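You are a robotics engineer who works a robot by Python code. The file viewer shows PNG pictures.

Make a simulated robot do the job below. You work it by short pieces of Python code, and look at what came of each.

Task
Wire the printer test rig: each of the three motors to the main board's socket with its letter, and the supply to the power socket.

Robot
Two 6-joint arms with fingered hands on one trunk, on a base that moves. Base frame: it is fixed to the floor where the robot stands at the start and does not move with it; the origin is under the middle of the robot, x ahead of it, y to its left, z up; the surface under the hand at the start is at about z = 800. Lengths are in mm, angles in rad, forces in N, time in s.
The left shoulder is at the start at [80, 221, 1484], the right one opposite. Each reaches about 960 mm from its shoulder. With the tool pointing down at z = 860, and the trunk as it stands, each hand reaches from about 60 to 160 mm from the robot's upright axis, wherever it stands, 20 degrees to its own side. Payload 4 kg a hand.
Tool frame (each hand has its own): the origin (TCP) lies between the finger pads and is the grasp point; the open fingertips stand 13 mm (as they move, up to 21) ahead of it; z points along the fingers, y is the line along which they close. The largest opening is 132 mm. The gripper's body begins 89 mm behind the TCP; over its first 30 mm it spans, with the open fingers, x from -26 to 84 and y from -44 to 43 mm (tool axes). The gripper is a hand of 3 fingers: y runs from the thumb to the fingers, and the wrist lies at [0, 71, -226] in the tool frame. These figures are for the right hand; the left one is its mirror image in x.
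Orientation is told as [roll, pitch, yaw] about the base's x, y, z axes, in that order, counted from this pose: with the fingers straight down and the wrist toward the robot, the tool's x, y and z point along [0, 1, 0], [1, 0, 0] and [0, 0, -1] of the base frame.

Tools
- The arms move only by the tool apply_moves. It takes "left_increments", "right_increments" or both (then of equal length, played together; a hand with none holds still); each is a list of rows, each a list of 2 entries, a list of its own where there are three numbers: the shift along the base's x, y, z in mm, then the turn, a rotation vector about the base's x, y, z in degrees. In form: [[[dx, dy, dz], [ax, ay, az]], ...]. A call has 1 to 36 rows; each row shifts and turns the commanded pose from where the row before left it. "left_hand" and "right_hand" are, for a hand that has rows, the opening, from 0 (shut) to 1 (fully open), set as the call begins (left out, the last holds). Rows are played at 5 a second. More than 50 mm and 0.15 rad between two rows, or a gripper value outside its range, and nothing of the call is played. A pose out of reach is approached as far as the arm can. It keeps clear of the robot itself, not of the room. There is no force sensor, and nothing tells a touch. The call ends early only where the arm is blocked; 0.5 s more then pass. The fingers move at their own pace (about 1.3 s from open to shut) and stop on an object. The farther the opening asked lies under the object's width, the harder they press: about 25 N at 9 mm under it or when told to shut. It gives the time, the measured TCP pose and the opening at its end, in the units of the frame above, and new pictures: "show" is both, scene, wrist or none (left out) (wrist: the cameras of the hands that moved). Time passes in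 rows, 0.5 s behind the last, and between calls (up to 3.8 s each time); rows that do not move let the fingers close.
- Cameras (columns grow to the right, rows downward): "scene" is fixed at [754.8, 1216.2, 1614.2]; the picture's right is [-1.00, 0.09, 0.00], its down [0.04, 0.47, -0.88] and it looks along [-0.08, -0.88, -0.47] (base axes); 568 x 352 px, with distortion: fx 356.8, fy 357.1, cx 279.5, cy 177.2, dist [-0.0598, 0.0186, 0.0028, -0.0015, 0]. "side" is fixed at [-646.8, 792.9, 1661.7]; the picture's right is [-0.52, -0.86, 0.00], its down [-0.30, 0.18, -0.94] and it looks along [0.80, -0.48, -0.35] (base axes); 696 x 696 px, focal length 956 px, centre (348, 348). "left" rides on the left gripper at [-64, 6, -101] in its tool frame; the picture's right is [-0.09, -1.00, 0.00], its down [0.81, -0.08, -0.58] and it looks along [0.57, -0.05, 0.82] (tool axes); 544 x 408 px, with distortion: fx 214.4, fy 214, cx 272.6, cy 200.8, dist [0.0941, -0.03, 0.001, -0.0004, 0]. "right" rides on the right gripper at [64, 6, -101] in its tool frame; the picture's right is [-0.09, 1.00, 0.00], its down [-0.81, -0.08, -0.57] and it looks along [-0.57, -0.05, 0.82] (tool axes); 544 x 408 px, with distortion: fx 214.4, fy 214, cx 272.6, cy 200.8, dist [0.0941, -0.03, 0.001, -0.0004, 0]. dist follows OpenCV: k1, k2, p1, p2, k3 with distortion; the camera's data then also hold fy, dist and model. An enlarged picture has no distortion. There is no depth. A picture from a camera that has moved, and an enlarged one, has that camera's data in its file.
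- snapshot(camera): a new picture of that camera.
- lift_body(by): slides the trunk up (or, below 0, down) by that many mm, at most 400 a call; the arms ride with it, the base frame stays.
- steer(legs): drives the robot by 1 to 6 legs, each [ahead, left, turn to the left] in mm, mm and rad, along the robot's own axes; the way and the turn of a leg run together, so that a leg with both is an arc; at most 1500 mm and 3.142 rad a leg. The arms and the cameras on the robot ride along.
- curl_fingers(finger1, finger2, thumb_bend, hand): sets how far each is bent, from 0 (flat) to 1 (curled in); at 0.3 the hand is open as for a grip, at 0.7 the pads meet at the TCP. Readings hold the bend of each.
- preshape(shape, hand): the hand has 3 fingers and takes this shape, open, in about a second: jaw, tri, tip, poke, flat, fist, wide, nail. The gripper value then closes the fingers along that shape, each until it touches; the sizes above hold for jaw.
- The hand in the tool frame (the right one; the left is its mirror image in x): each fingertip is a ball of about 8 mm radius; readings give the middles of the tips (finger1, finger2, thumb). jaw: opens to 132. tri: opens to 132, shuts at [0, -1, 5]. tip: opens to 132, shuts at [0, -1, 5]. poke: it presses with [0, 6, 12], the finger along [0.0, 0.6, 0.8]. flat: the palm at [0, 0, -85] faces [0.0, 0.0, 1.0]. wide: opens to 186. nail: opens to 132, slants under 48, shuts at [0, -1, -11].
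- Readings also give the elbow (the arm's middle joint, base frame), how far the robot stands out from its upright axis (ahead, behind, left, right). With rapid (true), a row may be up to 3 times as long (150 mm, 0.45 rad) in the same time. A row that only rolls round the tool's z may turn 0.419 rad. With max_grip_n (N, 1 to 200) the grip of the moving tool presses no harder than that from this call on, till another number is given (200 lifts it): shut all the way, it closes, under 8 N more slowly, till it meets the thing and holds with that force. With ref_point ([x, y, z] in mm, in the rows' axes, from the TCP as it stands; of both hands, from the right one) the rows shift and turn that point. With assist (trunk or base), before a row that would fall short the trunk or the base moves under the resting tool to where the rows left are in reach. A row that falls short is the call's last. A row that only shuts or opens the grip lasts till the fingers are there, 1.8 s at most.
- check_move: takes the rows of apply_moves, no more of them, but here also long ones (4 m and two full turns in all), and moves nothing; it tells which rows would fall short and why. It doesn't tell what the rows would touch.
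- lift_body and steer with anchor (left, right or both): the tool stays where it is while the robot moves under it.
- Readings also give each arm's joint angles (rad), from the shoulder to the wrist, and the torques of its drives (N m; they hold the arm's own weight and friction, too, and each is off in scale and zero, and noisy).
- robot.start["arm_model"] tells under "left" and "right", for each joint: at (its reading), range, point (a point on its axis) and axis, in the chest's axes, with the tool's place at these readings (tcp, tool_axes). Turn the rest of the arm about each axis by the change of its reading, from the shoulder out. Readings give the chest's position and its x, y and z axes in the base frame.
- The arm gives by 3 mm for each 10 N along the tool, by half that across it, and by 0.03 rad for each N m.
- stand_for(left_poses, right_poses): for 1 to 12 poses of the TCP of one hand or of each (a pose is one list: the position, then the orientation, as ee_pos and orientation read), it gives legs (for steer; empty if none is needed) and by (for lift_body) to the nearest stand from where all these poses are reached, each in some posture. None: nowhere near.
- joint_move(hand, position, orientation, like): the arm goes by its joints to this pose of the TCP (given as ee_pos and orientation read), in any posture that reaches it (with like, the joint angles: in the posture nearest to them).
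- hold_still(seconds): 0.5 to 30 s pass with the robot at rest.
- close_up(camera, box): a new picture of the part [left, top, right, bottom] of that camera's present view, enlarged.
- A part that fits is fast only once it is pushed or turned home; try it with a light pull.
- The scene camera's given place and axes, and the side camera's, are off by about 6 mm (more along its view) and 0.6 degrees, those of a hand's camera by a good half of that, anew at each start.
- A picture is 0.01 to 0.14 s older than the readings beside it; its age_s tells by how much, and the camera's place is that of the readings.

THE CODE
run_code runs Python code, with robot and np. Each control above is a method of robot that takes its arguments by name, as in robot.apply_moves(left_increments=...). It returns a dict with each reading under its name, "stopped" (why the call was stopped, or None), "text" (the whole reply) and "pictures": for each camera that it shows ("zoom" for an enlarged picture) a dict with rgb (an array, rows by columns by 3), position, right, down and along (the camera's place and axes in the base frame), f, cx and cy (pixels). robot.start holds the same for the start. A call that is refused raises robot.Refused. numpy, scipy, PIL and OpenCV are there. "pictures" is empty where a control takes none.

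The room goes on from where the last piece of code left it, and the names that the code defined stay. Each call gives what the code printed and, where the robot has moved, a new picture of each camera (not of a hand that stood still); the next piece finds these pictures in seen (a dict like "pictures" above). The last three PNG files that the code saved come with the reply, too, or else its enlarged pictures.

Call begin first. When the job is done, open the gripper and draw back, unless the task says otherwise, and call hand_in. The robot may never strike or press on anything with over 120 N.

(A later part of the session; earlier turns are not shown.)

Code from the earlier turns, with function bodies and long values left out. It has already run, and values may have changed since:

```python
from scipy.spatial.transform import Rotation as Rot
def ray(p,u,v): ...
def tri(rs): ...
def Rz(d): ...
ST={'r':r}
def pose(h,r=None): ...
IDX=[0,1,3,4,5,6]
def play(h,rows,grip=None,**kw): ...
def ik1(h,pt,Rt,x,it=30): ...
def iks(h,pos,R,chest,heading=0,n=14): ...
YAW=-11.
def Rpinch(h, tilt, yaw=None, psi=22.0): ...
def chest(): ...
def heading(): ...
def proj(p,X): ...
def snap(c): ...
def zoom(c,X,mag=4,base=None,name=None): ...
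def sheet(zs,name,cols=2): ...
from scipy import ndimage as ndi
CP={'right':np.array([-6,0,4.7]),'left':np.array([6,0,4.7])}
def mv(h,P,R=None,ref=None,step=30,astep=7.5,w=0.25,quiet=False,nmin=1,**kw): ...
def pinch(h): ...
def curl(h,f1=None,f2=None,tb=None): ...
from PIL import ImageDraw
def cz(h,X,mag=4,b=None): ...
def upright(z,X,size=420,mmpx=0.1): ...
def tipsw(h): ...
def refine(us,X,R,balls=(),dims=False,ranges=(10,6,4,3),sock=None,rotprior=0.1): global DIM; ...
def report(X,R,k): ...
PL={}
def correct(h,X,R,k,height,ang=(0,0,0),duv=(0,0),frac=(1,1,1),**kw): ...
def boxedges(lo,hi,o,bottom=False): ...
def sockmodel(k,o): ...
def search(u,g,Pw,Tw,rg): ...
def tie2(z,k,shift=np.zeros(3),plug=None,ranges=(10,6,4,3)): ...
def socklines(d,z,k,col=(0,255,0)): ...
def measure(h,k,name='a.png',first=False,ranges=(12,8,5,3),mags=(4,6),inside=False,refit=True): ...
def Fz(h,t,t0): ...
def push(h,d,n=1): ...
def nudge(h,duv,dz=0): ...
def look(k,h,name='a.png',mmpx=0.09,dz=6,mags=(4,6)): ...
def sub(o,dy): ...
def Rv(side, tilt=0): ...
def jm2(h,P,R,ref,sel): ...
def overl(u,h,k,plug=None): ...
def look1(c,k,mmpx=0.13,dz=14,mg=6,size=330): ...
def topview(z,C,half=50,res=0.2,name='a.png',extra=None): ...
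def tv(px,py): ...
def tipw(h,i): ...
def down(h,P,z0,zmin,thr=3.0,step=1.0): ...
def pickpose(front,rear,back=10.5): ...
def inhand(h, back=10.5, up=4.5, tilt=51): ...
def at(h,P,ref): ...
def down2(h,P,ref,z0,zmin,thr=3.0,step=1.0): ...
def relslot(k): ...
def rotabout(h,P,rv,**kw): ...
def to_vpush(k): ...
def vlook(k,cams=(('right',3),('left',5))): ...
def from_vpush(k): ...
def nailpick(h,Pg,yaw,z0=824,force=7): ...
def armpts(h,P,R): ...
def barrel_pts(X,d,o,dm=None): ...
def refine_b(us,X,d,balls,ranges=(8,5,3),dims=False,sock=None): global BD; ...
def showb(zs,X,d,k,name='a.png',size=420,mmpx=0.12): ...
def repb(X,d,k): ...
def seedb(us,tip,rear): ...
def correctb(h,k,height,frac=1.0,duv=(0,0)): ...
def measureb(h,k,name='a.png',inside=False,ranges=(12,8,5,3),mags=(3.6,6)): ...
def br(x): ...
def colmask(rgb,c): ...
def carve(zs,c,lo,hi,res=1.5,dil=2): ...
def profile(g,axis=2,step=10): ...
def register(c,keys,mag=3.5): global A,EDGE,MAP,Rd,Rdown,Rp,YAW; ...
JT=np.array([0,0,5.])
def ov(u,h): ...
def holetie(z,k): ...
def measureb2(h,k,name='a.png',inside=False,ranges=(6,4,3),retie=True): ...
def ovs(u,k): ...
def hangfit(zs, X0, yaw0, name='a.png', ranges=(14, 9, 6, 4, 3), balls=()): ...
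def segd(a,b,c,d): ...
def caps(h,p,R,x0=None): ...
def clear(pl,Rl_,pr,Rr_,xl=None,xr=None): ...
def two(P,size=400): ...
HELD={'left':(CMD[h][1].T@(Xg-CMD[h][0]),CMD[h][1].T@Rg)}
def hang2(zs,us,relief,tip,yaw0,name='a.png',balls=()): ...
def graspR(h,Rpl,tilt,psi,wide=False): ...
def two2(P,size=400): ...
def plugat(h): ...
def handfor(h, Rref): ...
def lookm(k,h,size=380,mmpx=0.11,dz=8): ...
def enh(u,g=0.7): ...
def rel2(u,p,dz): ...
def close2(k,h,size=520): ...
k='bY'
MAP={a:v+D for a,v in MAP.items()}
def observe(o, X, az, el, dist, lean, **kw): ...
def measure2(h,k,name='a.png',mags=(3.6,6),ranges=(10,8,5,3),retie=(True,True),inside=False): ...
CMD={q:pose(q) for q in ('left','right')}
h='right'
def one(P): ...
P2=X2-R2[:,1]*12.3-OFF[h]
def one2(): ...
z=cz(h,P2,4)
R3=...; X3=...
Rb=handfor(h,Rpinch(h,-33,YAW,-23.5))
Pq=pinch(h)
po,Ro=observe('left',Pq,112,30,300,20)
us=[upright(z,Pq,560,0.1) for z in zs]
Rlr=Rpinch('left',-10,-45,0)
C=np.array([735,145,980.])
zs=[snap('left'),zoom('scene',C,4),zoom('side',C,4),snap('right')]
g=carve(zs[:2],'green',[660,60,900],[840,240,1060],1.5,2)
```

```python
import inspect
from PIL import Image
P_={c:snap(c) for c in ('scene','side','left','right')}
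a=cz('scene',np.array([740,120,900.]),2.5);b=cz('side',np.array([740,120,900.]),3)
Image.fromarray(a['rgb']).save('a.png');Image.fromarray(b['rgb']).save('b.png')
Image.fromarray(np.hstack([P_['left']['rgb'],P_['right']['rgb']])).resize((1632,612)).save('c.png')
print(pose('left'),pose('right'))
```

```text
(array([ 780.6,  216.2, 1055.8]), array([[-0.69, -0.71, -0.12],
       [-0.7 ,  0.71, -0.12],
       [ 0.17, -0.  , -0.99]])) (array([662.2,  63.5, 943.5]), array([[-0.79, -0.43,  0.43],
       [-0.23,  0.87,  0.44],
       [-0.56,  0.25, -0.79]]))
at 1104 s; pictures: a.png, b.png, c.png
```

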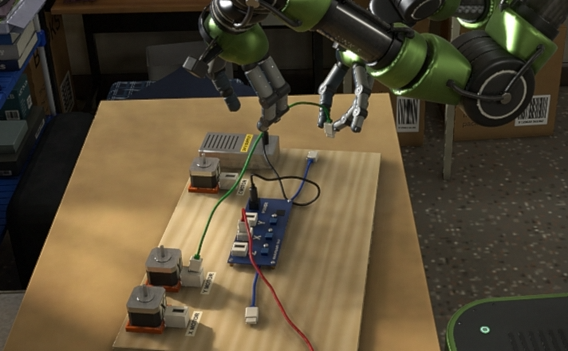

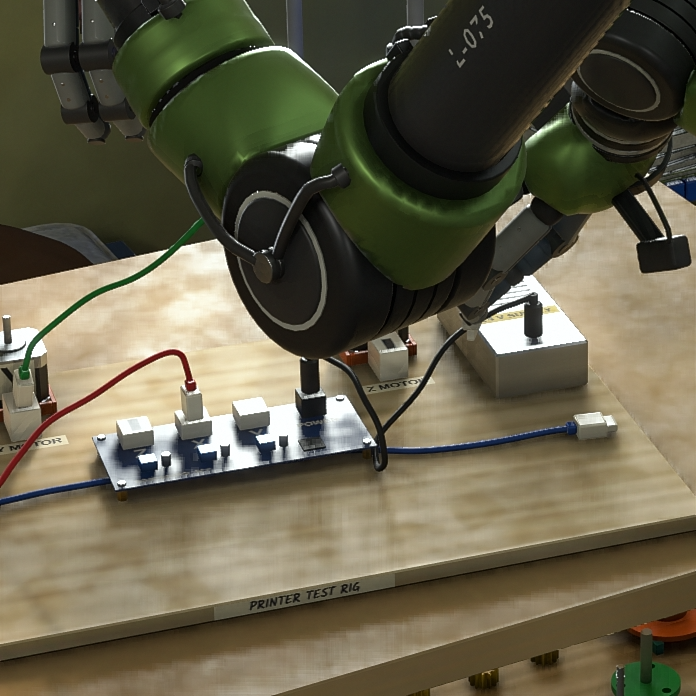

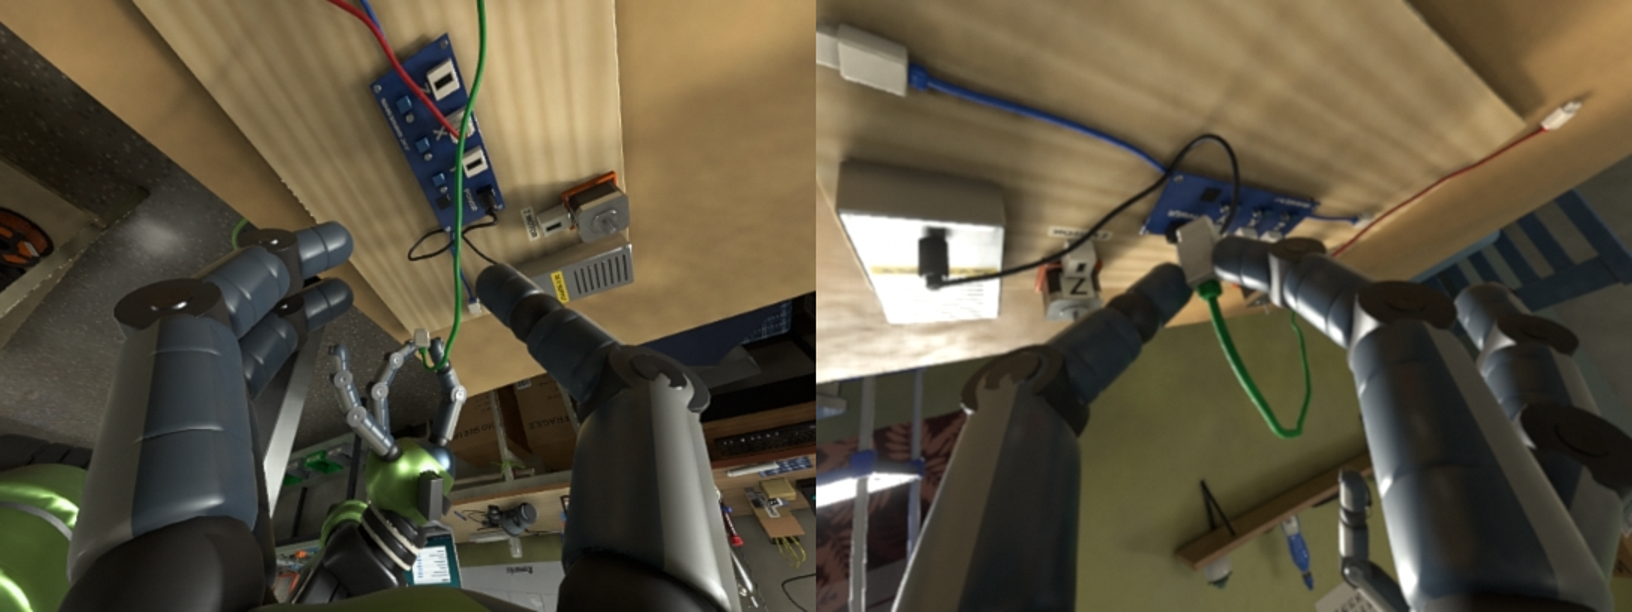

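```python
Xc=np.array([740,130,985.])
zl=cz('left',Xc,1.3);zr=cz('right',Xc,1.3);zs_=cz('scene',Xc,4)
g=carve([zl,zr,zs_],'green',(640,30,900),(830,230,1040),1.5,3);print(len(g));profile(g,1,10)
print()
g2=carve([zl,zr],'green',(640,30,900),(830,230,1040),1.5,1);print(len(g2));profile(g2,1,10)
ims=[]
for z in (zl,zr,zs_):
    im=Image.fromarray(z['rgb']);d=ImageDraw.Draw(im)
    for p in proj(z,g[::10]): d.point(tuple(p),(255,0,255))
    ims.append(np.array(im))
sheet(ims,'a.png',3)
```

```text
3063
[665.5  58.5 952.5] [1.2 0.6 2.1] 17
[671.5  64.5 960. ] [3.3 2.6 6.1] 342
[677.5  70.5 973.5] [1.3 1.  4.3] 22
[767.5 148.5 991.5] [1.1 0.  1.1] 5
[770.5 156.  991.5] [2.4 2.7 3. ] 180
[776.5 165.  985.5] [2.9 3.  4.4] 245
[784.  175.5 978. ] [2.9 2.5 5.9] 327
[791.5 184.5 966. ] [3.3 3.  7.3] 510
[800.5 195.  954. ] [3.5 3.  6.9] 483
[809.5 204.  943.5] [3.8 2.6 5.7] 356
[820.  214.5 936. ] [4.8 2.9 5.2] 451
[827.5 222.  934.5] [2.4 1.7 3.9] 125

7590
[665.5  58.5 940.5] [2.3 1.3 2.8] 44
[671.5  64.5 951. ] [3.9 2.7 9.6] 424
[683.5  75.  976.5] [4.2 3.1 5.9] 158
[716.5  87.  967.5] [14.9  2.3 32.3] 392
[731.5  94.5 948. ] [10.1  2.8 29.4] 2362
[736.  103.5 972. ] [12.   2.7 34.5] 1248
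[730.  112.5 999. ] [14.   2.5 26.8] 176
[ 742.   124.5 1000.5] [4.  3.  1.6] 128
[754. 135. 999.] [3.3 2.9 2.5] 142
[761.5 144.  996. ] [2.7 2.5 2.6] 113
[769.   154.5  990.75] [2.6 3.  2.9] 140
[775. 165. 984.] [2.8 3.  4. ] 181
[784.  175.5 976.5] [2.7 2.6 5.6] 230
[791.5 184.5 964.5] [2.9 3.  7. ] 352
[800.5 195.  949.5] [ 3.   3.  11.1] 418
[809.5 204.  936. ] [ 3.3  2.5 10.3] 447
[820.  214.5 930. ] [4.2 2.9 8.8] 543
[827.5 220.5 934.5] [1.7 1.  5.8] 92
at 1104 s; pictures: a.png
```

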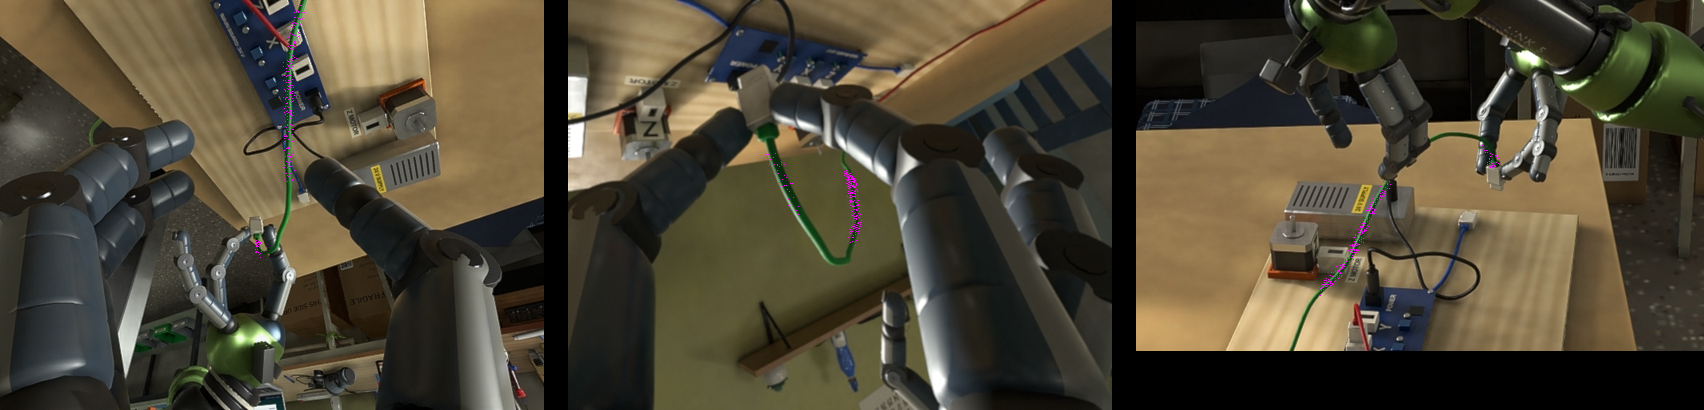

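```python
Rlr=CMD['left'][1]
for P in ([738,120,1050],[738,120,980],[745,127,980],[752,134,978]):
    P=np.array(P,float);print(P,clear(P-Rlr@JT,Rlr,*CMD['right']))
```

```text
[ 738.  120. 1050.] ([(71, 'fore', 'wrist'), (74, 'fore', 'fore')], [0.05, 0.45, 1.87, 0.62, -1.84, 2.7], [-0.79, 0.13, 1.88, -0.63, -1.65, -1.12])
[738. 120. 980.] ([(58, 'fing', 'fing'), (58, 'tip', 'fing')], [0.05, 0.35, 1.79, 0.6, -1.69, 2.6], [-0.79, 0.13, 1.88, -0.63, -1.65, -1.12])
[745. 127. 980.] ([(67, 'fing', 'fing'), (67, 'tip', 'fing')], [0.06, 0.37, 1.76, 0.61, -1.69, 2.58], [-0.79, 0.13, 1.88, -0.63, -1.65, -1.12])
[752. 134. 978.] ([(76, 'fing', 'fing'), (77, 'tip', 'fing')], [0.08, 0.38, 1.73, 0.61, -1.69, 2.57], [-0.79, 0.13, 1.88, -0.63, -1.65, -1.12])
at 1104 s; pictures: none, as the robot has not moved
```

```python
mv('left',[738,120,1045],Rlr,ref=JT,grip=0.4)
mv('left',[738,120,980],Rlr,ref=JT,step=15)
Xc=np.array([738,120,995.])
zl=cz('left',Xc,1.3);zr=cz('right',Xc,1.3);zs_=cz('scene',Xc,6)
sheet([zl,zr,zs_],'a.png',3);print(tipsw('left'))
```

```text
left pinch [ 733.54  116.02 1046.2 ] read-cmd [-1.31  0.69 -0.52] q [0.044, 0.433, 0.0, 1.892, 0.618, -1.838, 2.705]
left pinch [733.69 115.45 981.43] read-cmd [-0.71 -1.61  0.38] q [0.045, 0.342, 0.0, 1.815, 0.6, -1.702, 2.608]
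[array([722.34, 151.94, 977.67]), array([705.26, 135.38, 982.16]), array([762.95,  95.79, 980.56])]
at 1106 s; pictures: scene, left, side, a.png
```

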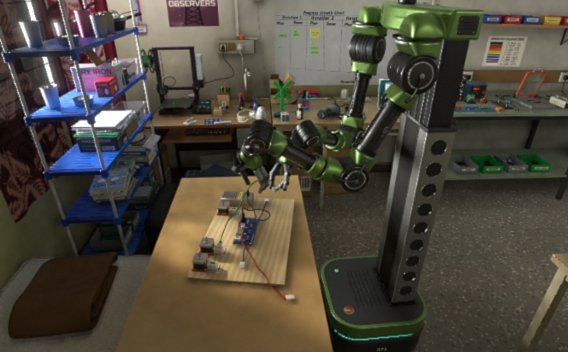

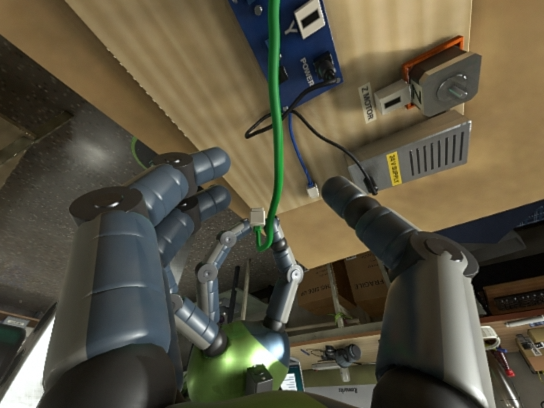

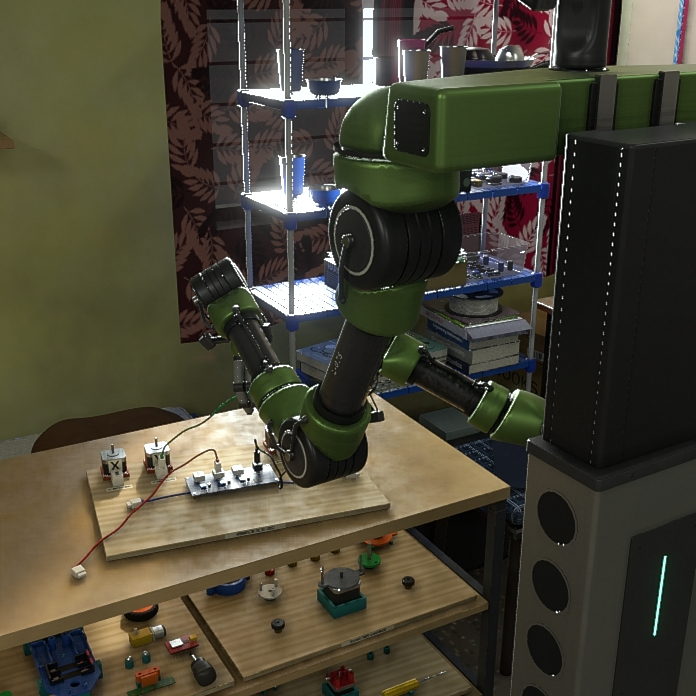

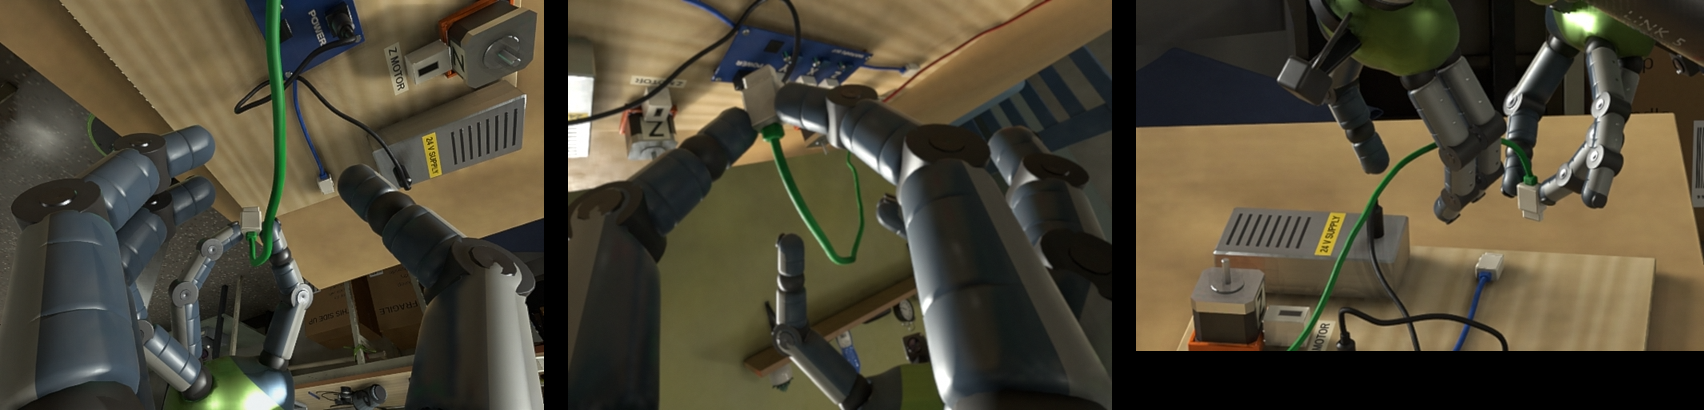

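```python
play('left',[[[0,0,0],[0,0,0]]],grip=0.0,max_grip_n=4)
r=robot.hold_still(seconds=1.0);ST['r']=r;print(r['left_fingertips'],r['left_bend'])
mv('left',[738,120,998],Rlr,ref=JT,step=8)
zl=cz('left',Xc,1.3);zr=cz('right',Xc,1.3);zs_=cz('scene',Xc,6)
sheet([zl,zr,zs_],'a.png',3);print(tipsw('left'))
```

```text
[[-12.7, 4.4, 4.2], [12.3, 4.7, 4.3], [0.1, -3.8, 3.2]] [0.71, 0.71, 0.7]
left pinch [733.76 115.77 999.4 ] read-cmd [-0.41 -0.31  0.28] q [0.045, 0.367, 0.0, 1.836, 0.604, -1.738, 2.634]
[array([742.8 , 131.63, 996.2 ]), array([ 725.24,  115.73, 1001.98]), array([740.74, 117.39, 999.86])]
at 1114 s; pictures: scene, left, side, a.png
```

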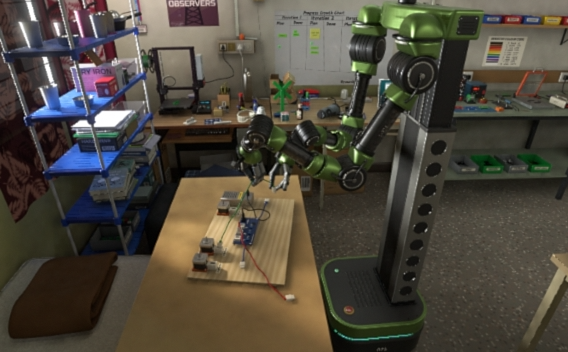

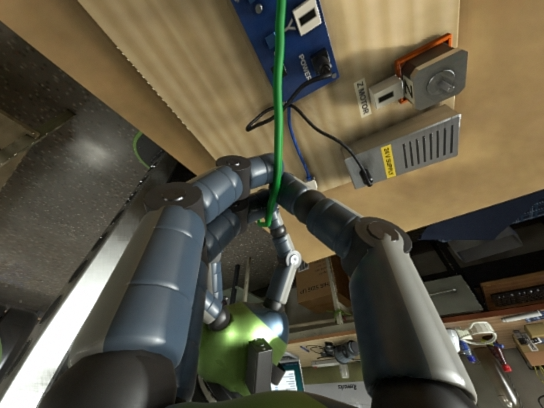

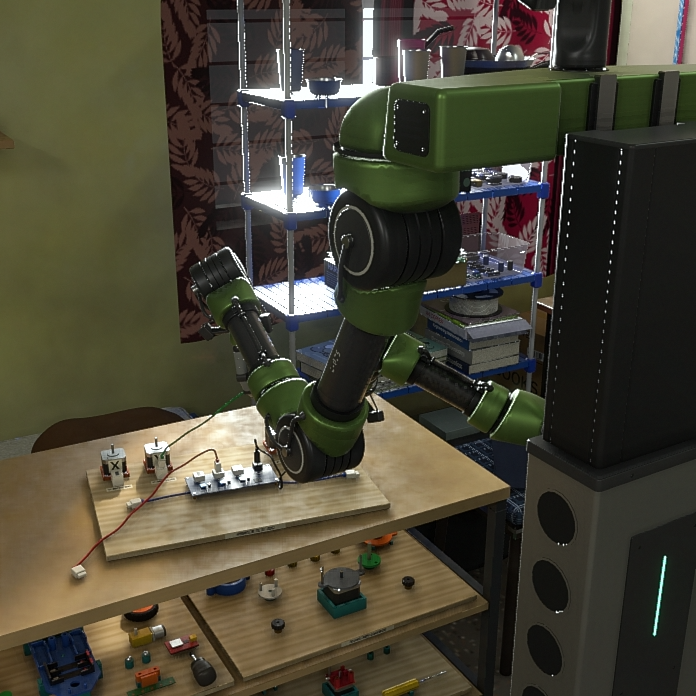

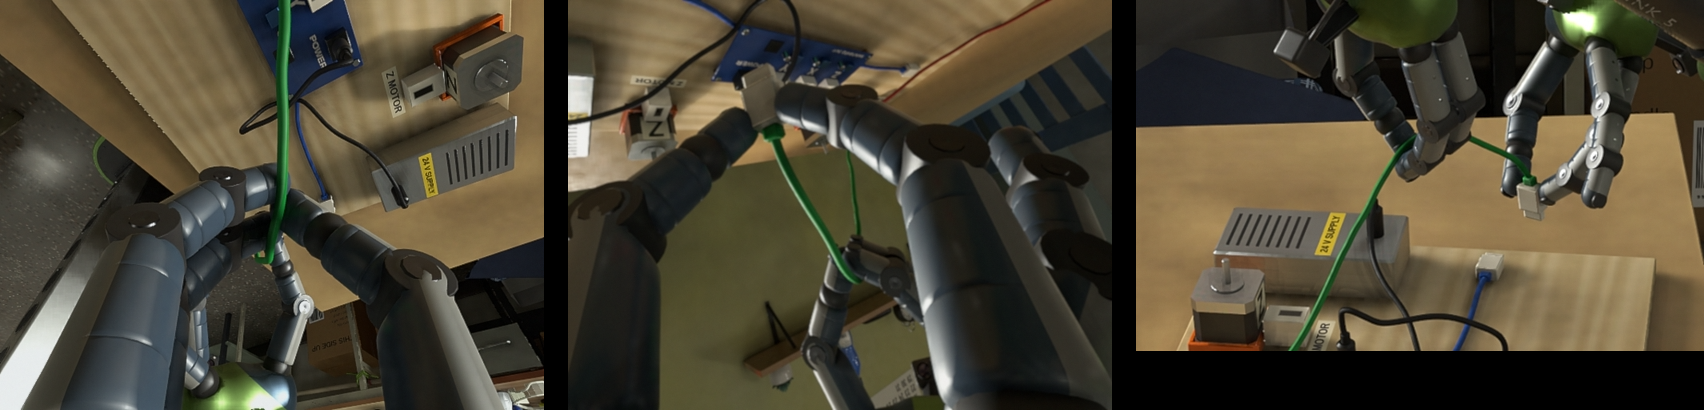

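```python
Rr=CMD['right'][1]
P=np.array([684,80,914.]);print(clear(*CMD['left'],P-Rr@CP['right'],Rr))
mv('right',P,step=8)
curl('right',0.6,None,0.6);curl('right',0.0,0.55,0.55)
CP['right']=np.array([-6,0,4.7])
robot.hold_still(seconds=1.5)
Xc=np.array([690,82,912.])
zl=cz('left',Xc,4);zr=cz('right',Xc,2);zs_=cz('scene',Xc,6)
sheet([zl,zr,zs_],'a.png',3);print(tipsw('right'))
```

```text
([(49, 'tip', 'fing'), (55, 'fing', 'fing')], [0.05, 0.37, 1.82, 0.61, -1.73, 2.63], [-0.77, 0.19, 1.74, -0.62, -1.58, -1.08])
right pinch [683.87  79.82 914.15] read-cmd [-0.52 -0.73  0.61] q [-0.773, 0.178, 0.0, 1.765, -0.621, -1.583, -1.089]
right tips [[11.5, 24.3, 4.8], [-11.9, 104.3, -12.8], [-0.1, -26.1, 4.4]] [0.6, 0.0, 0.6]
right tips [[11.9, 85.1, -3.3], [-11.8, 56.8, 10.9], [-0.3, -34.5, 4.2]] [0.2, 0.39, 0.55]
[array([639.34, 148.99, 938.07]), array([676.39, 136.03, 933.29]), array([703.4 ,  51.04, 909.61])]
at 1125 s; pictures: scene, right, side, a.png
```

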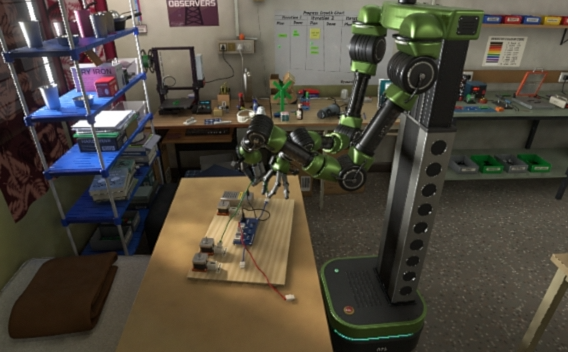

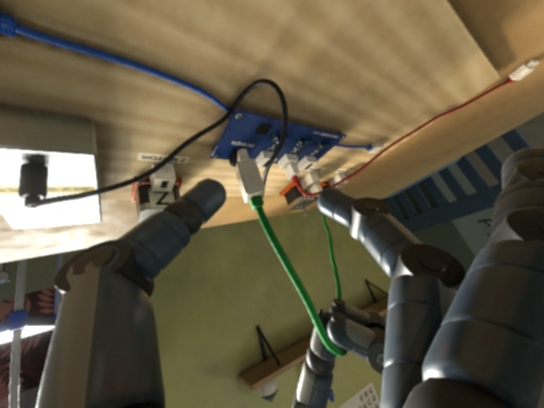

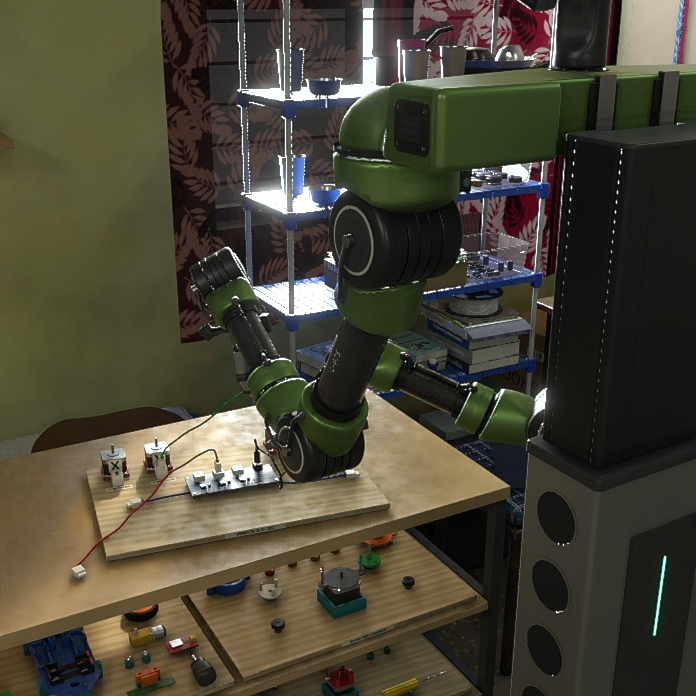

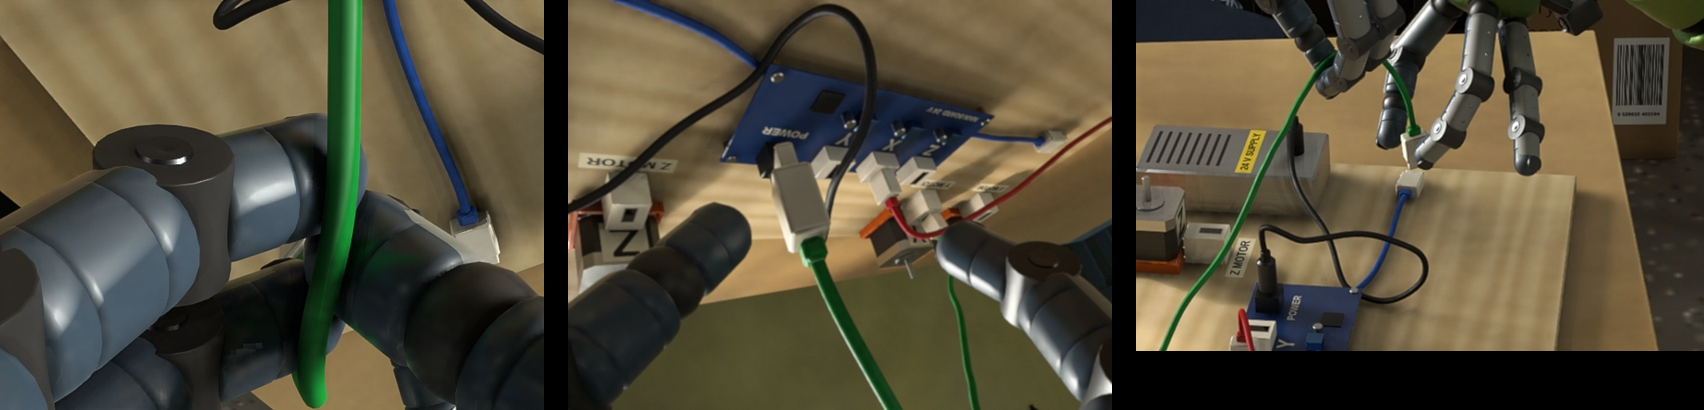

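```python
Rg=Rpinch('right',-33,YAW,23.5)
for yw,P in ((-60,[702,165,998]),(-55,[702,165,998]),(-45,[702,165,998])):
    R=Rpinch('left',-10,yw,0);P=np.array(P,float)
    Pp=np.array([655,138,912.])
    print(yw,clear(P-R@JT,R,Pp-Rg@CP['right'],Rg,xr=np.array([-.77,.18,1.76,-.62,-1.58,-2.5])))
print(chest(),iks('right',MAP['bY']+[0,0,15]-Rg@CP['right'],Rg,chest(),heading()))
print(iks('right',MAP['bY']+[0,0,15]-Rg@CP['right'],Rg,chest()-[0,0,105],heading()))
```

```text
-60 ([(31, 'tip', 'thumb'), (39, 'tip', 'palm')], [0.15, 0.35, 1.85, 0.77, -1.93, 2.4], [-0.69, 0.11, 1.76, -0.06, -0.83, -2.46])
-55 ([(34, 'tip', 'thumb'), (42, 'tip', 'palm')], [0.16, 0.33, 1.88, 0.73, -1.89, 2.46], [-0.69, 0.11, 1.76, -0.06, -0.83, -2.46])
-45 ([(38, 'tip', 'thumb'), (47, 'tip', 'palm')], [0.15, 0.3, 1.93, 0.66, -1.82, 2.58], [-0.69, 0.11, 1.76, -0.06, -0.83, -2.46])
[ 166.6  -37.9 1391.3] [array([-0.53,  0.43,  1.11,  0.18, -0.52, -2.73])]
[array([-0.53,  0.44,  1.41,  0.12, -0.81, -2.66])]
at 1125 s; pictures: none, as the robot has not moved
```

```python
curl('right',0.0,0.55,0.55)
Rr=CMD['right'][1]
mv('right',pinch('right')+[-35,-30,5],step=15)
mv('right',[640,40,925],Rg,step=20)
Rl2=Rpinch('left',-10,-58,0)
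mv('left',[702,165,998],Rl2,ref=JT,step=8,astep=2.5)
mv('right',[655,100,918],Rg,step=20)
robot.hold_still(seconds=1.5)
Xc=np.array([658,140,912.])
zr=cz('right',Xc,2);zs_=cz('scene',Xc,6);zd=cz('side',Xc,6)
sheet([zr,zs_,zd['rgb'][::2,::2]],'a.png',3);print(tipsw('right'))
```

```text
right tips [[12.1, 103.9, -14.7], [-12.2, 33.5, 6.0], [-0.3, -34.5, 4.2]] [0.0, 0.55, 0.55]
right pinch [658.46  52.44 926.19] read-cmd [ 0.31 -0.55  1.06] q [-0.78, 0.063, 0.0, 1.923, -0.625, -1.62, -1.108]
right pinch [640.14  40.08 924.96] read-cmd [ 0.54  0.3  -0.14] q [-0.497, -0.068, 0.0, 2.002, 0.152, -0.899, -2.693]
left pinch [697.28 161.75 999.36] read-cmd [ 0.96 -0.56  0.08] q [0.154, 0.337, 0.0, 1.881, 0.754, -1.92, 2.431]
right pinch [655.04 100.05 917.86] read-cmd [ 0.14  0.2  -0.54] q [-0.618, 0.04, 0.0, 1.859, 0.017, -0.855, -2.548]
[array([556.92,  60.22, 900.96]), array([621.87, 100.31, 912.56]), array([689.64, 100.24, 922.91])]
at 1137 s; pictures: scene, right, left, side, a.png
```

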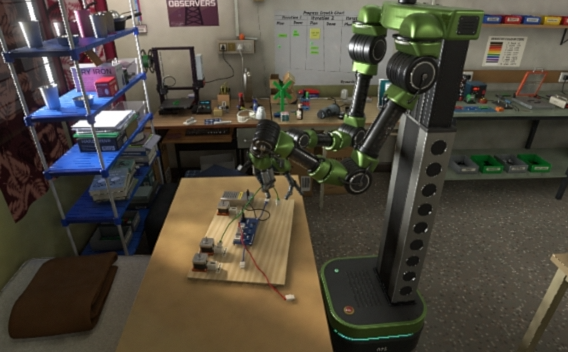

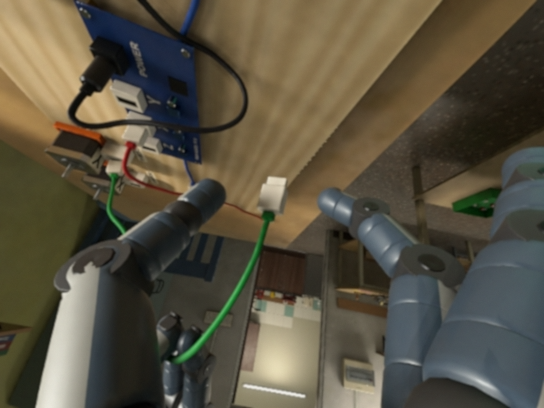

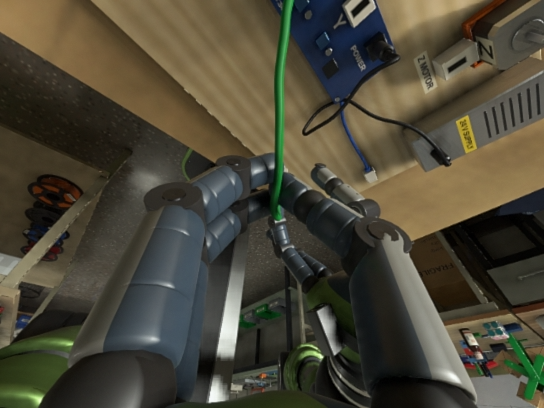

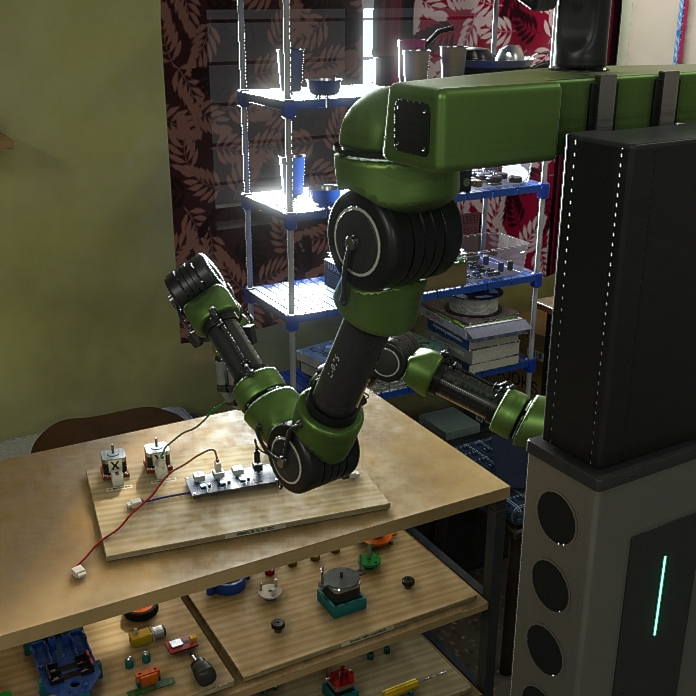

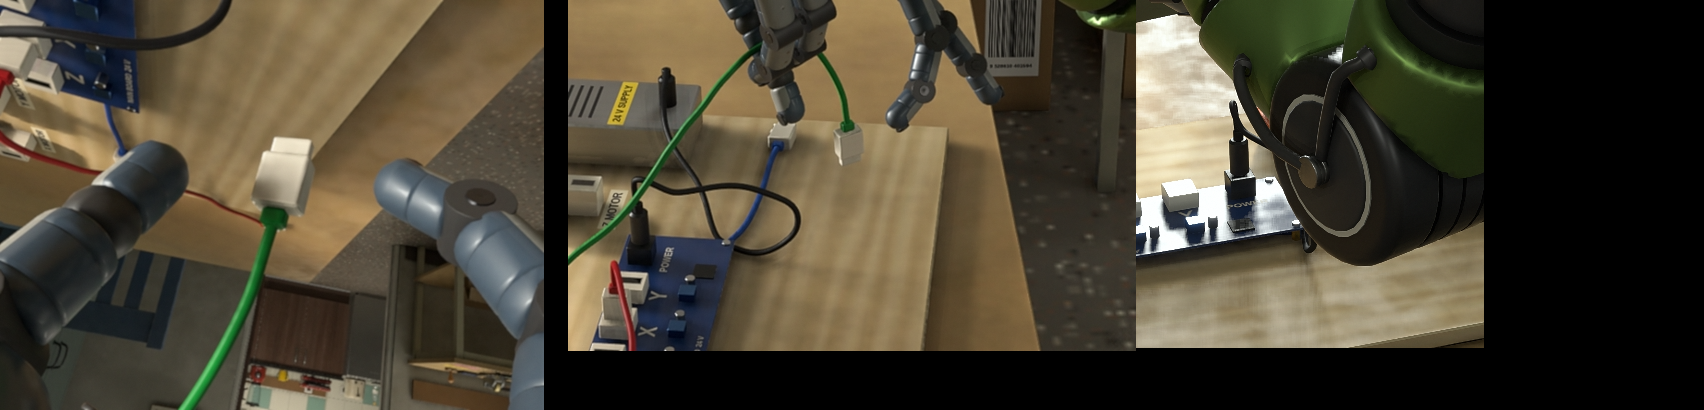

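```python
X0,e=tri([ray(zr,283,178),ray(zs_,848-568,146)]);print(X0,e)
zs=[cz('right',X0,6),cz('scene',X0,10)]
us=[upright(z,X0,500,0.11) for z in zs];sheet([enh(u) for u in us],'a.png')
```

```text
[656.24 107.18 912.16] [1.0, 1.0]
at 1137 s; pictures: a.png
```

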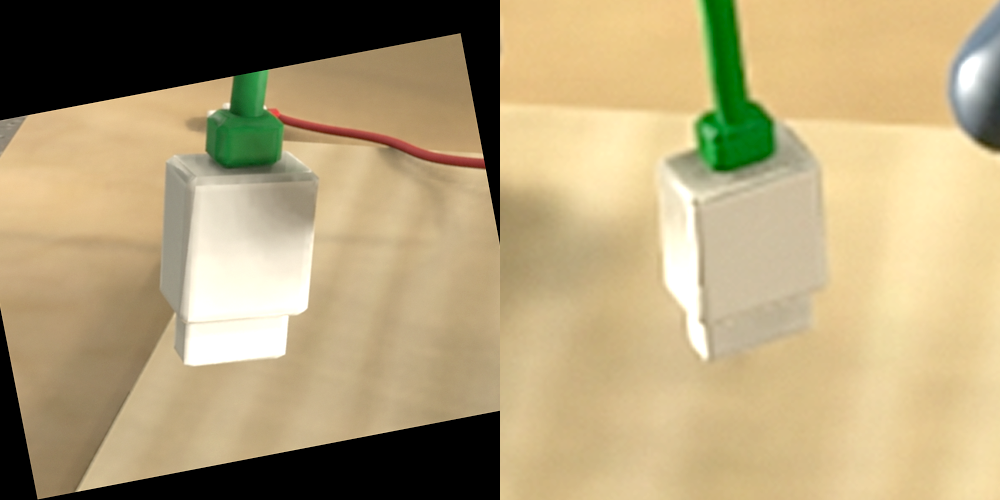

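```python
X,R,yw,sh=hang2(zs,us,[(246,135),(735,133)],[(232,352),(752,333)],105)
```

```text
shift [-1.78  0.06  0.16] len 25.9 axis [-0.07  0.02 -1.  ] [0.11, 0.11]
edges [80, 157] median res px 0.38 
X [654.51 103.81 905.38] normal yaw 113.2 axis [-0.08 -0.09 -0.99]
at 1137 s; pictures: a.png
```

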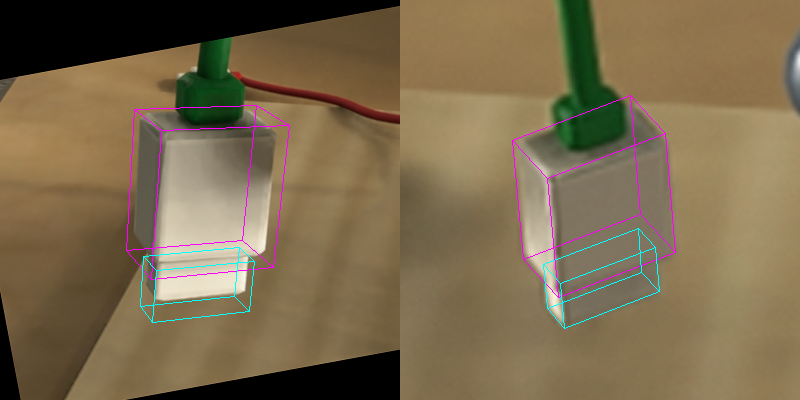

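```python
X,R,yw=hangfit(zs,np.array([657,121,899.]),113,ranges=(20,14,9,6,4,3))
for yw_,P,ln in ((-70,[685,210,998],-5),(-75,[685,215,998],0),(-85,[680,240,998],5),(-75,[690,200,998],5)):
    R_=Rpinch('left',ln,yw_,0);P=np.array(P,float)
    for hd in (0,10,20):
        Pp=P+[-45,-35,-88];Rg=Rpinch('right',-33,hd,23.5)
        print(yw_,ln,hd,clear(P-R_@JT,R_,Pp-Rg@CP['right'],Rg))
```

```text
edges [164, 38] median res px 0.46 
X [654.14 119.53 899.09] normal yaw 110.2 axis [-0.09 -0.04 -1.  ]
-70 -5 0 ('no ik', True, False)
-70 -5 10 ('no ik', True, False)
-70 -5 20 ('no ik', True, True)
-75 0 0 ('no ik', True, False)
-75 0 10 ('no ik', True, False)
-75 0 20 ('no ik', True, True)
-85 5 0 ('no ik', True, False)
-85 5 10 ('no ik', True, False)
-85 5 20 ('no ik', True, True)
-75 5 0 ([(21, 'tip', 'thumb'), (25, 'tip', 'palm')], [0.21, 0.25, 2.01, 0.77, -1.99, 2.03], [-0.68, 0.16, 1.68, 0.17, -0.82, -2.72])
-75 5 10 ('no ik', False, True)
-75 5 20 ('no ik', False, True)
at 1137 s; pictures: a.png
```

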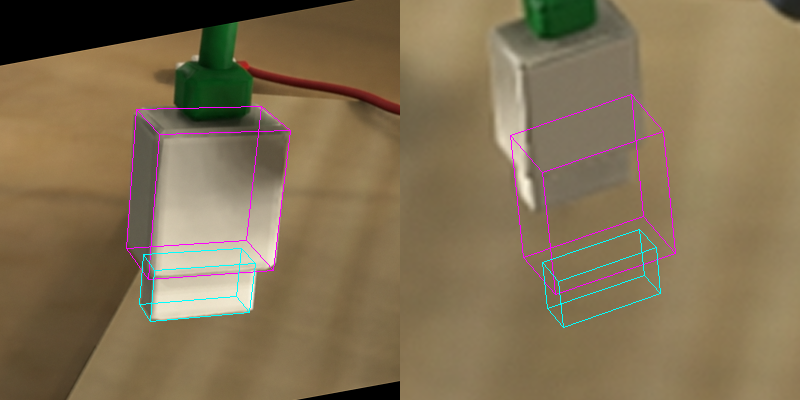

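```python
def solve(h,P,R,ref,dch=(0,0,0),x0=None,hd=None):
    C_=Rz(heading() if hd is None else hd);x0=np.array(ST['r'][h+'_joint angles'])[IDX] if x0 is None else x0
    return ik1(h,C_.T@(np.array(P,float)-R@ref-chest()-np.array(dch,float)),C_.T@R,x0)
for dch in ((0,0,0),(0,-100,0),(-80,0,0),(-80,-100,0),(0,0,-60),(0,-100,-60),(80,-100,0)):
    o=[]
    for ln in (25,33,45):
        best=None
        for hd in range(-10,40,3):
            x=solve('right',[654,120,911],Rpinch('right',-ln,hd,23.5),CP['right'],dch)
            if x is not None: best=hd
        o.append(best)
    xl=solve('left',[702,165,998],CMD['left'][1],JT,dch);xl2=solve('left',[690,200,998],Rpinch('left',0,-75,0),JT,dch)
    xb=solve('right',MAP['bY']+[0,0,12],Rpinch('right',-33,YAW,23.5),CP['right'],dch)
    print(dch,o,None if xl is None else xl.round(2),None if xl2 is None else xl2.round(2),None if xb is None else xb.round(2))
```

```text
(0, 0, 0) [8, 5, -1] [ 0.16  0.34  1.86  0.75 -1.92  2.42] None [-0.53  0.44  1.1   0.18 -0.5  -2.74]
(0, -100, 0) [14, 11, 5] None None [-0.68  0.66  0.72 -0.12 -0.34 -2.39]
(-80, 0, 0) [2, -1, -7] [ 0.13  0.53  1.55  0.72 -1.82  2.35] [ 0.18  0.48  1.65  0.76 -1.94  2.02] None
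(-80, -100, 0) [8, 5, -1] [ 0.31  0.58  1.46  0.76 -1.89  2.2 ] None None
(0, 0, -60) [11, 8, 5] None None [-0.53  0.43  1.29  0.14 -0.68 -2.69]
(0, -100, -60) [17, 14, 11] None None [-0.68  0.61  0.98 -0.07 -0.56 -2.44]
(80, -100, 0) [20, 17, 11] None None [-0.78  0.42  1.12 -0.24 -0.52 -2.24]
at 1137 s; pictures: none, as the robot has not moved
```

```python
Rl3=Rpinch('left',7,-76,0)
print(solve('left',[692,205,1000],Rl3,JT))
mv('left',[692,205,1000],Rl3,ref=JT,step=8,astep=2.5)
Rg=Rpinch('right',-33,-3,23.5);P=np.array([645,145,915.]);print(clear(*CMD['left'],P-Rg@CP['right'],Rg))
mv('right',P,Rg,step=15)
robot.hold_still(seconds=1.5)
Xc=np.array([645,170,912.])
zr=cz('right',Xc,2);zs_=cz('scene',Xc,6)
sheet([zr,zs_],'a.png',2)
```

```text
[ 0.22  0.24  2.03  0.78 -1.99  1.99]
left pinch [686.26 203.48 999.43] read-cmd [ 0.29 -0.25 -0.56] q [0.22, 0.236, 0.0, 2.044, 0.775, -1.991, 1.993]
([(40, 'tip', 'thumb'), (47, 'tip', 'palm')], [0.22, 0.24, 2.02, 0.78, -1.99, 1.99], [-0.66, 0.12, 1.75, 0.13, -0.84, -2.67])
right pinch [644.97 145.15 914.98] read-cmd [-0.11  0.59 -0.04] q [-0.67, 0.113, 0.0, 1.768, 0.119, -0.846, -2.662]
at 1142 s; pictures: scene, right, left, side, a.png
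```

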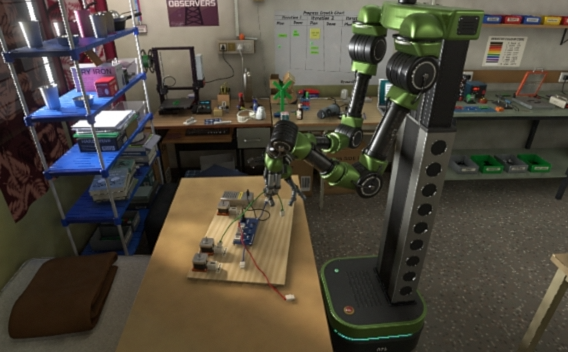

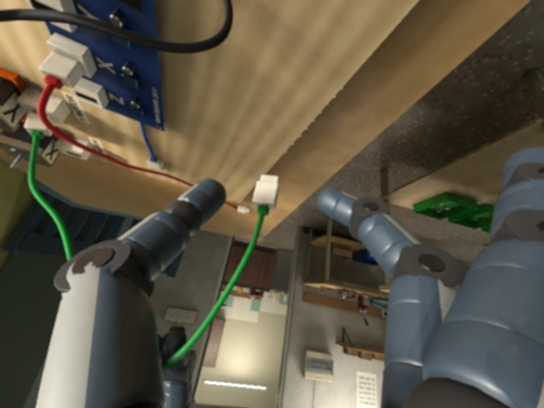

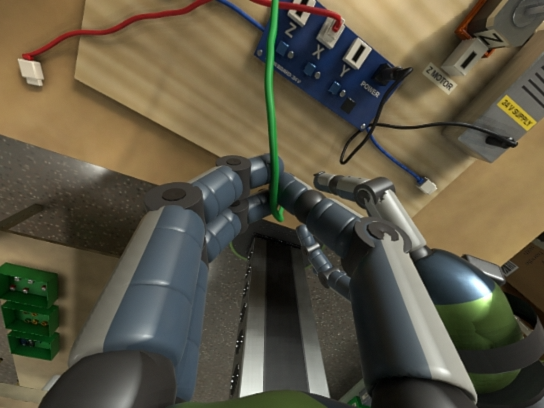

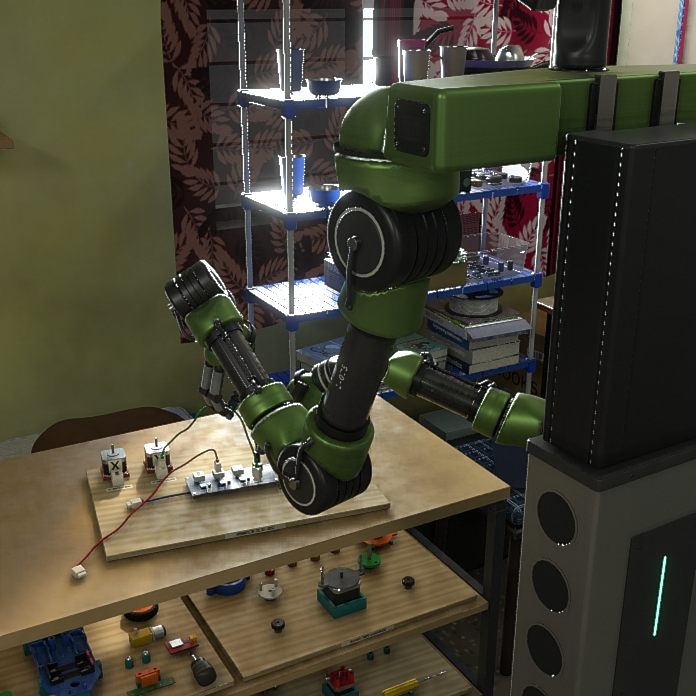

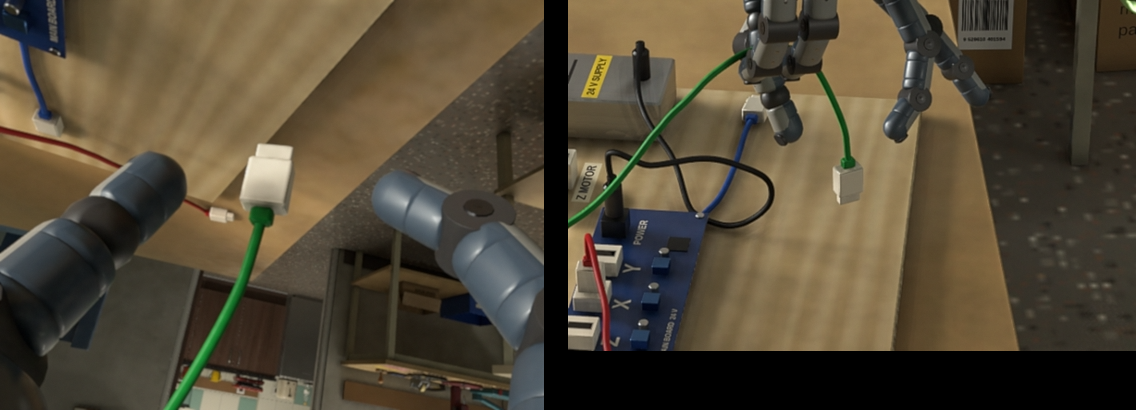

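```python
def relief(z,c,near=None):
    # centre of the thick coloured strain relief in a close-up
    m=colmask(z['rgb'],c);m=ndi.binary_closing(m,iterations=2);dt=ndi.distance_transform_edt(m);dt=ndi.gaussian_filter(dt,1.5)
    if near is not None:
        u,v=proj(z,near)[0];yy,xx=np.mgrid[:m.shape[0],:m.shape[1]];rr=25*z['f']/np.linalg.norm(near-z['position']);dt=dt*(np.hypot(xx-u,yy-v)<rr)
    v,u=np.unravel_index(dt.argmax(),dt.shape);return u,v
def hangmv(h,Xg,c,yaw0,d,name='a.png',mag=3.5):
    P0=pinch(h);zs=[cz(h,Xg,mag)]
    mv(h,P0+d,quiet=True,step=15);robot.hold_still(seconds=0.5);zs.append(cz(h,Xg,mag))
    T,e=tri([ray(z,*relief(z,c,Xg+[0,0,10])) for z in zs]);print('relief',T,e)
    X,R,yw=hangfit(zs,T-[0,0,21],yaw0,name,ranges=(20,14,9,6,4,3));return X,R,yw,zs
X,R,yw,zs=hangmv('right',np.array([640,178,905.]),'green',100,np.array([-22,0,12.]))
```

```text
relief [646.32 179.43 910.93] [0.02, 0.02]
edges [159, 156] median res px 0.43 
X [646.01 177.36 890.45] normal yaw 110.8 axis [-0.01 -0.03 -1.  ]
at 1144 s; pictures: scene, right, side, a.png
```

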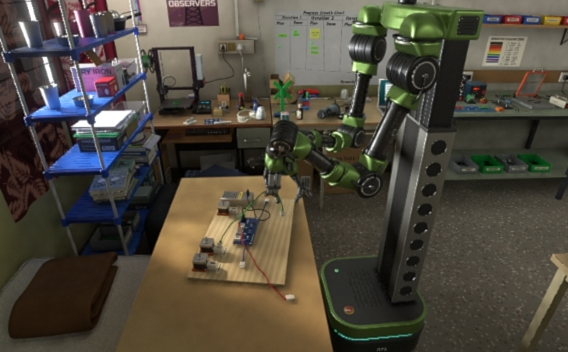

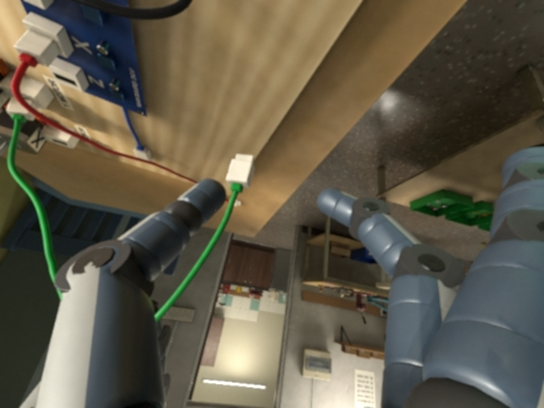

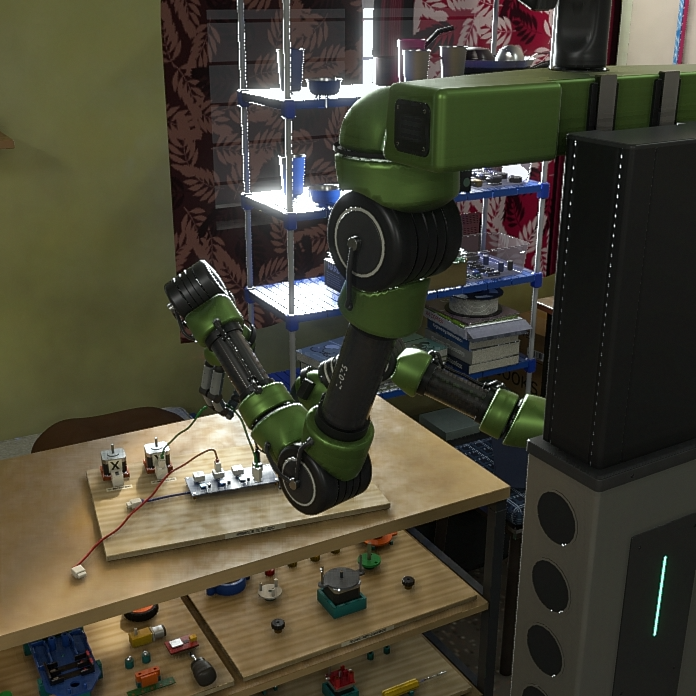

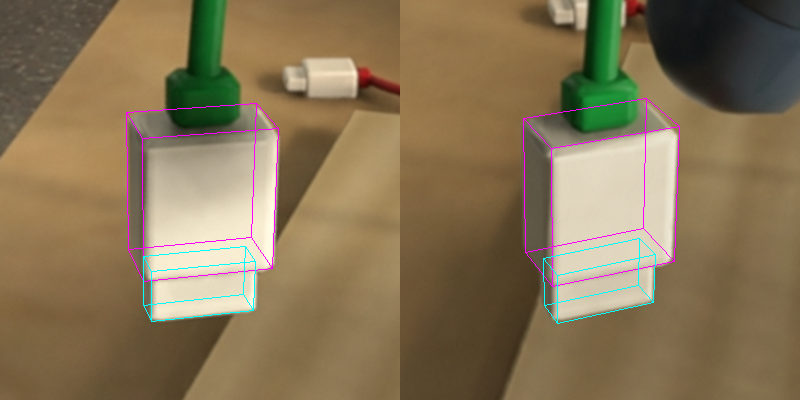

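```python
PL['X'],PL['R']=X,R
for dch in ((0,0,0),(40,0,0),(0,-40,0),(40,-40,0),(0,-80,0)):
    o=[]
    for ln in (5,10,15,20,25,33):
        best=None
        for hd in range(0,40,1):
            x=solve('right',X+[0,0,12],Rpinch('right',-ln,hd,23.5),CP['right'],dch)
            if x is not None: best=hd
        o.append(best)
    ls=[(ln,yw_) for ln in (7,15,22) for yw_ in (-76,-60,-45) if solve('left',[692,205,1000],Rpinch('left',ln,yw_,0),JT,dch) is not None]
    print(dch,o,ls)
```

```text
(0, 0, 0) [16, 15, 14, 13, 12, 10] [(7, -76), (7, -60), (7, -45), (15, -76), (15, -60), (15, -45), (22, -76), (22, -60), (22, -45)]
(40, 0, 0) [18, 18, 17, 16, 15, 13] [(7, -60), (7, -45), (15, -76), (15, -60), (15, -45), (22, -76), (22, -60), (22, -45)]
(0, -40, 0) [18, 18, 17, 16, 15, 12] [(7, -60), (7, -45), (15, -76), (15, -60), (15, -45), (22, -76), (22, -60), (22, -45)]
(40, -40, 0) [21, 20, 20, 19, 18, 15] [(7, -60), (7, -45), (15, -76), (15, -60), (15, -45), (22, -76), (22, -60), (22, -45)]
(0, -80, 0) [21, 20, 19, 18, 17, 14] [(7, -60), (7, -45), (15, -76), (15, -60), (15, -45), (22, -76), (22, -60), (22, -45)]
at 1144 s; pictures: none, as the robot has not moved
```

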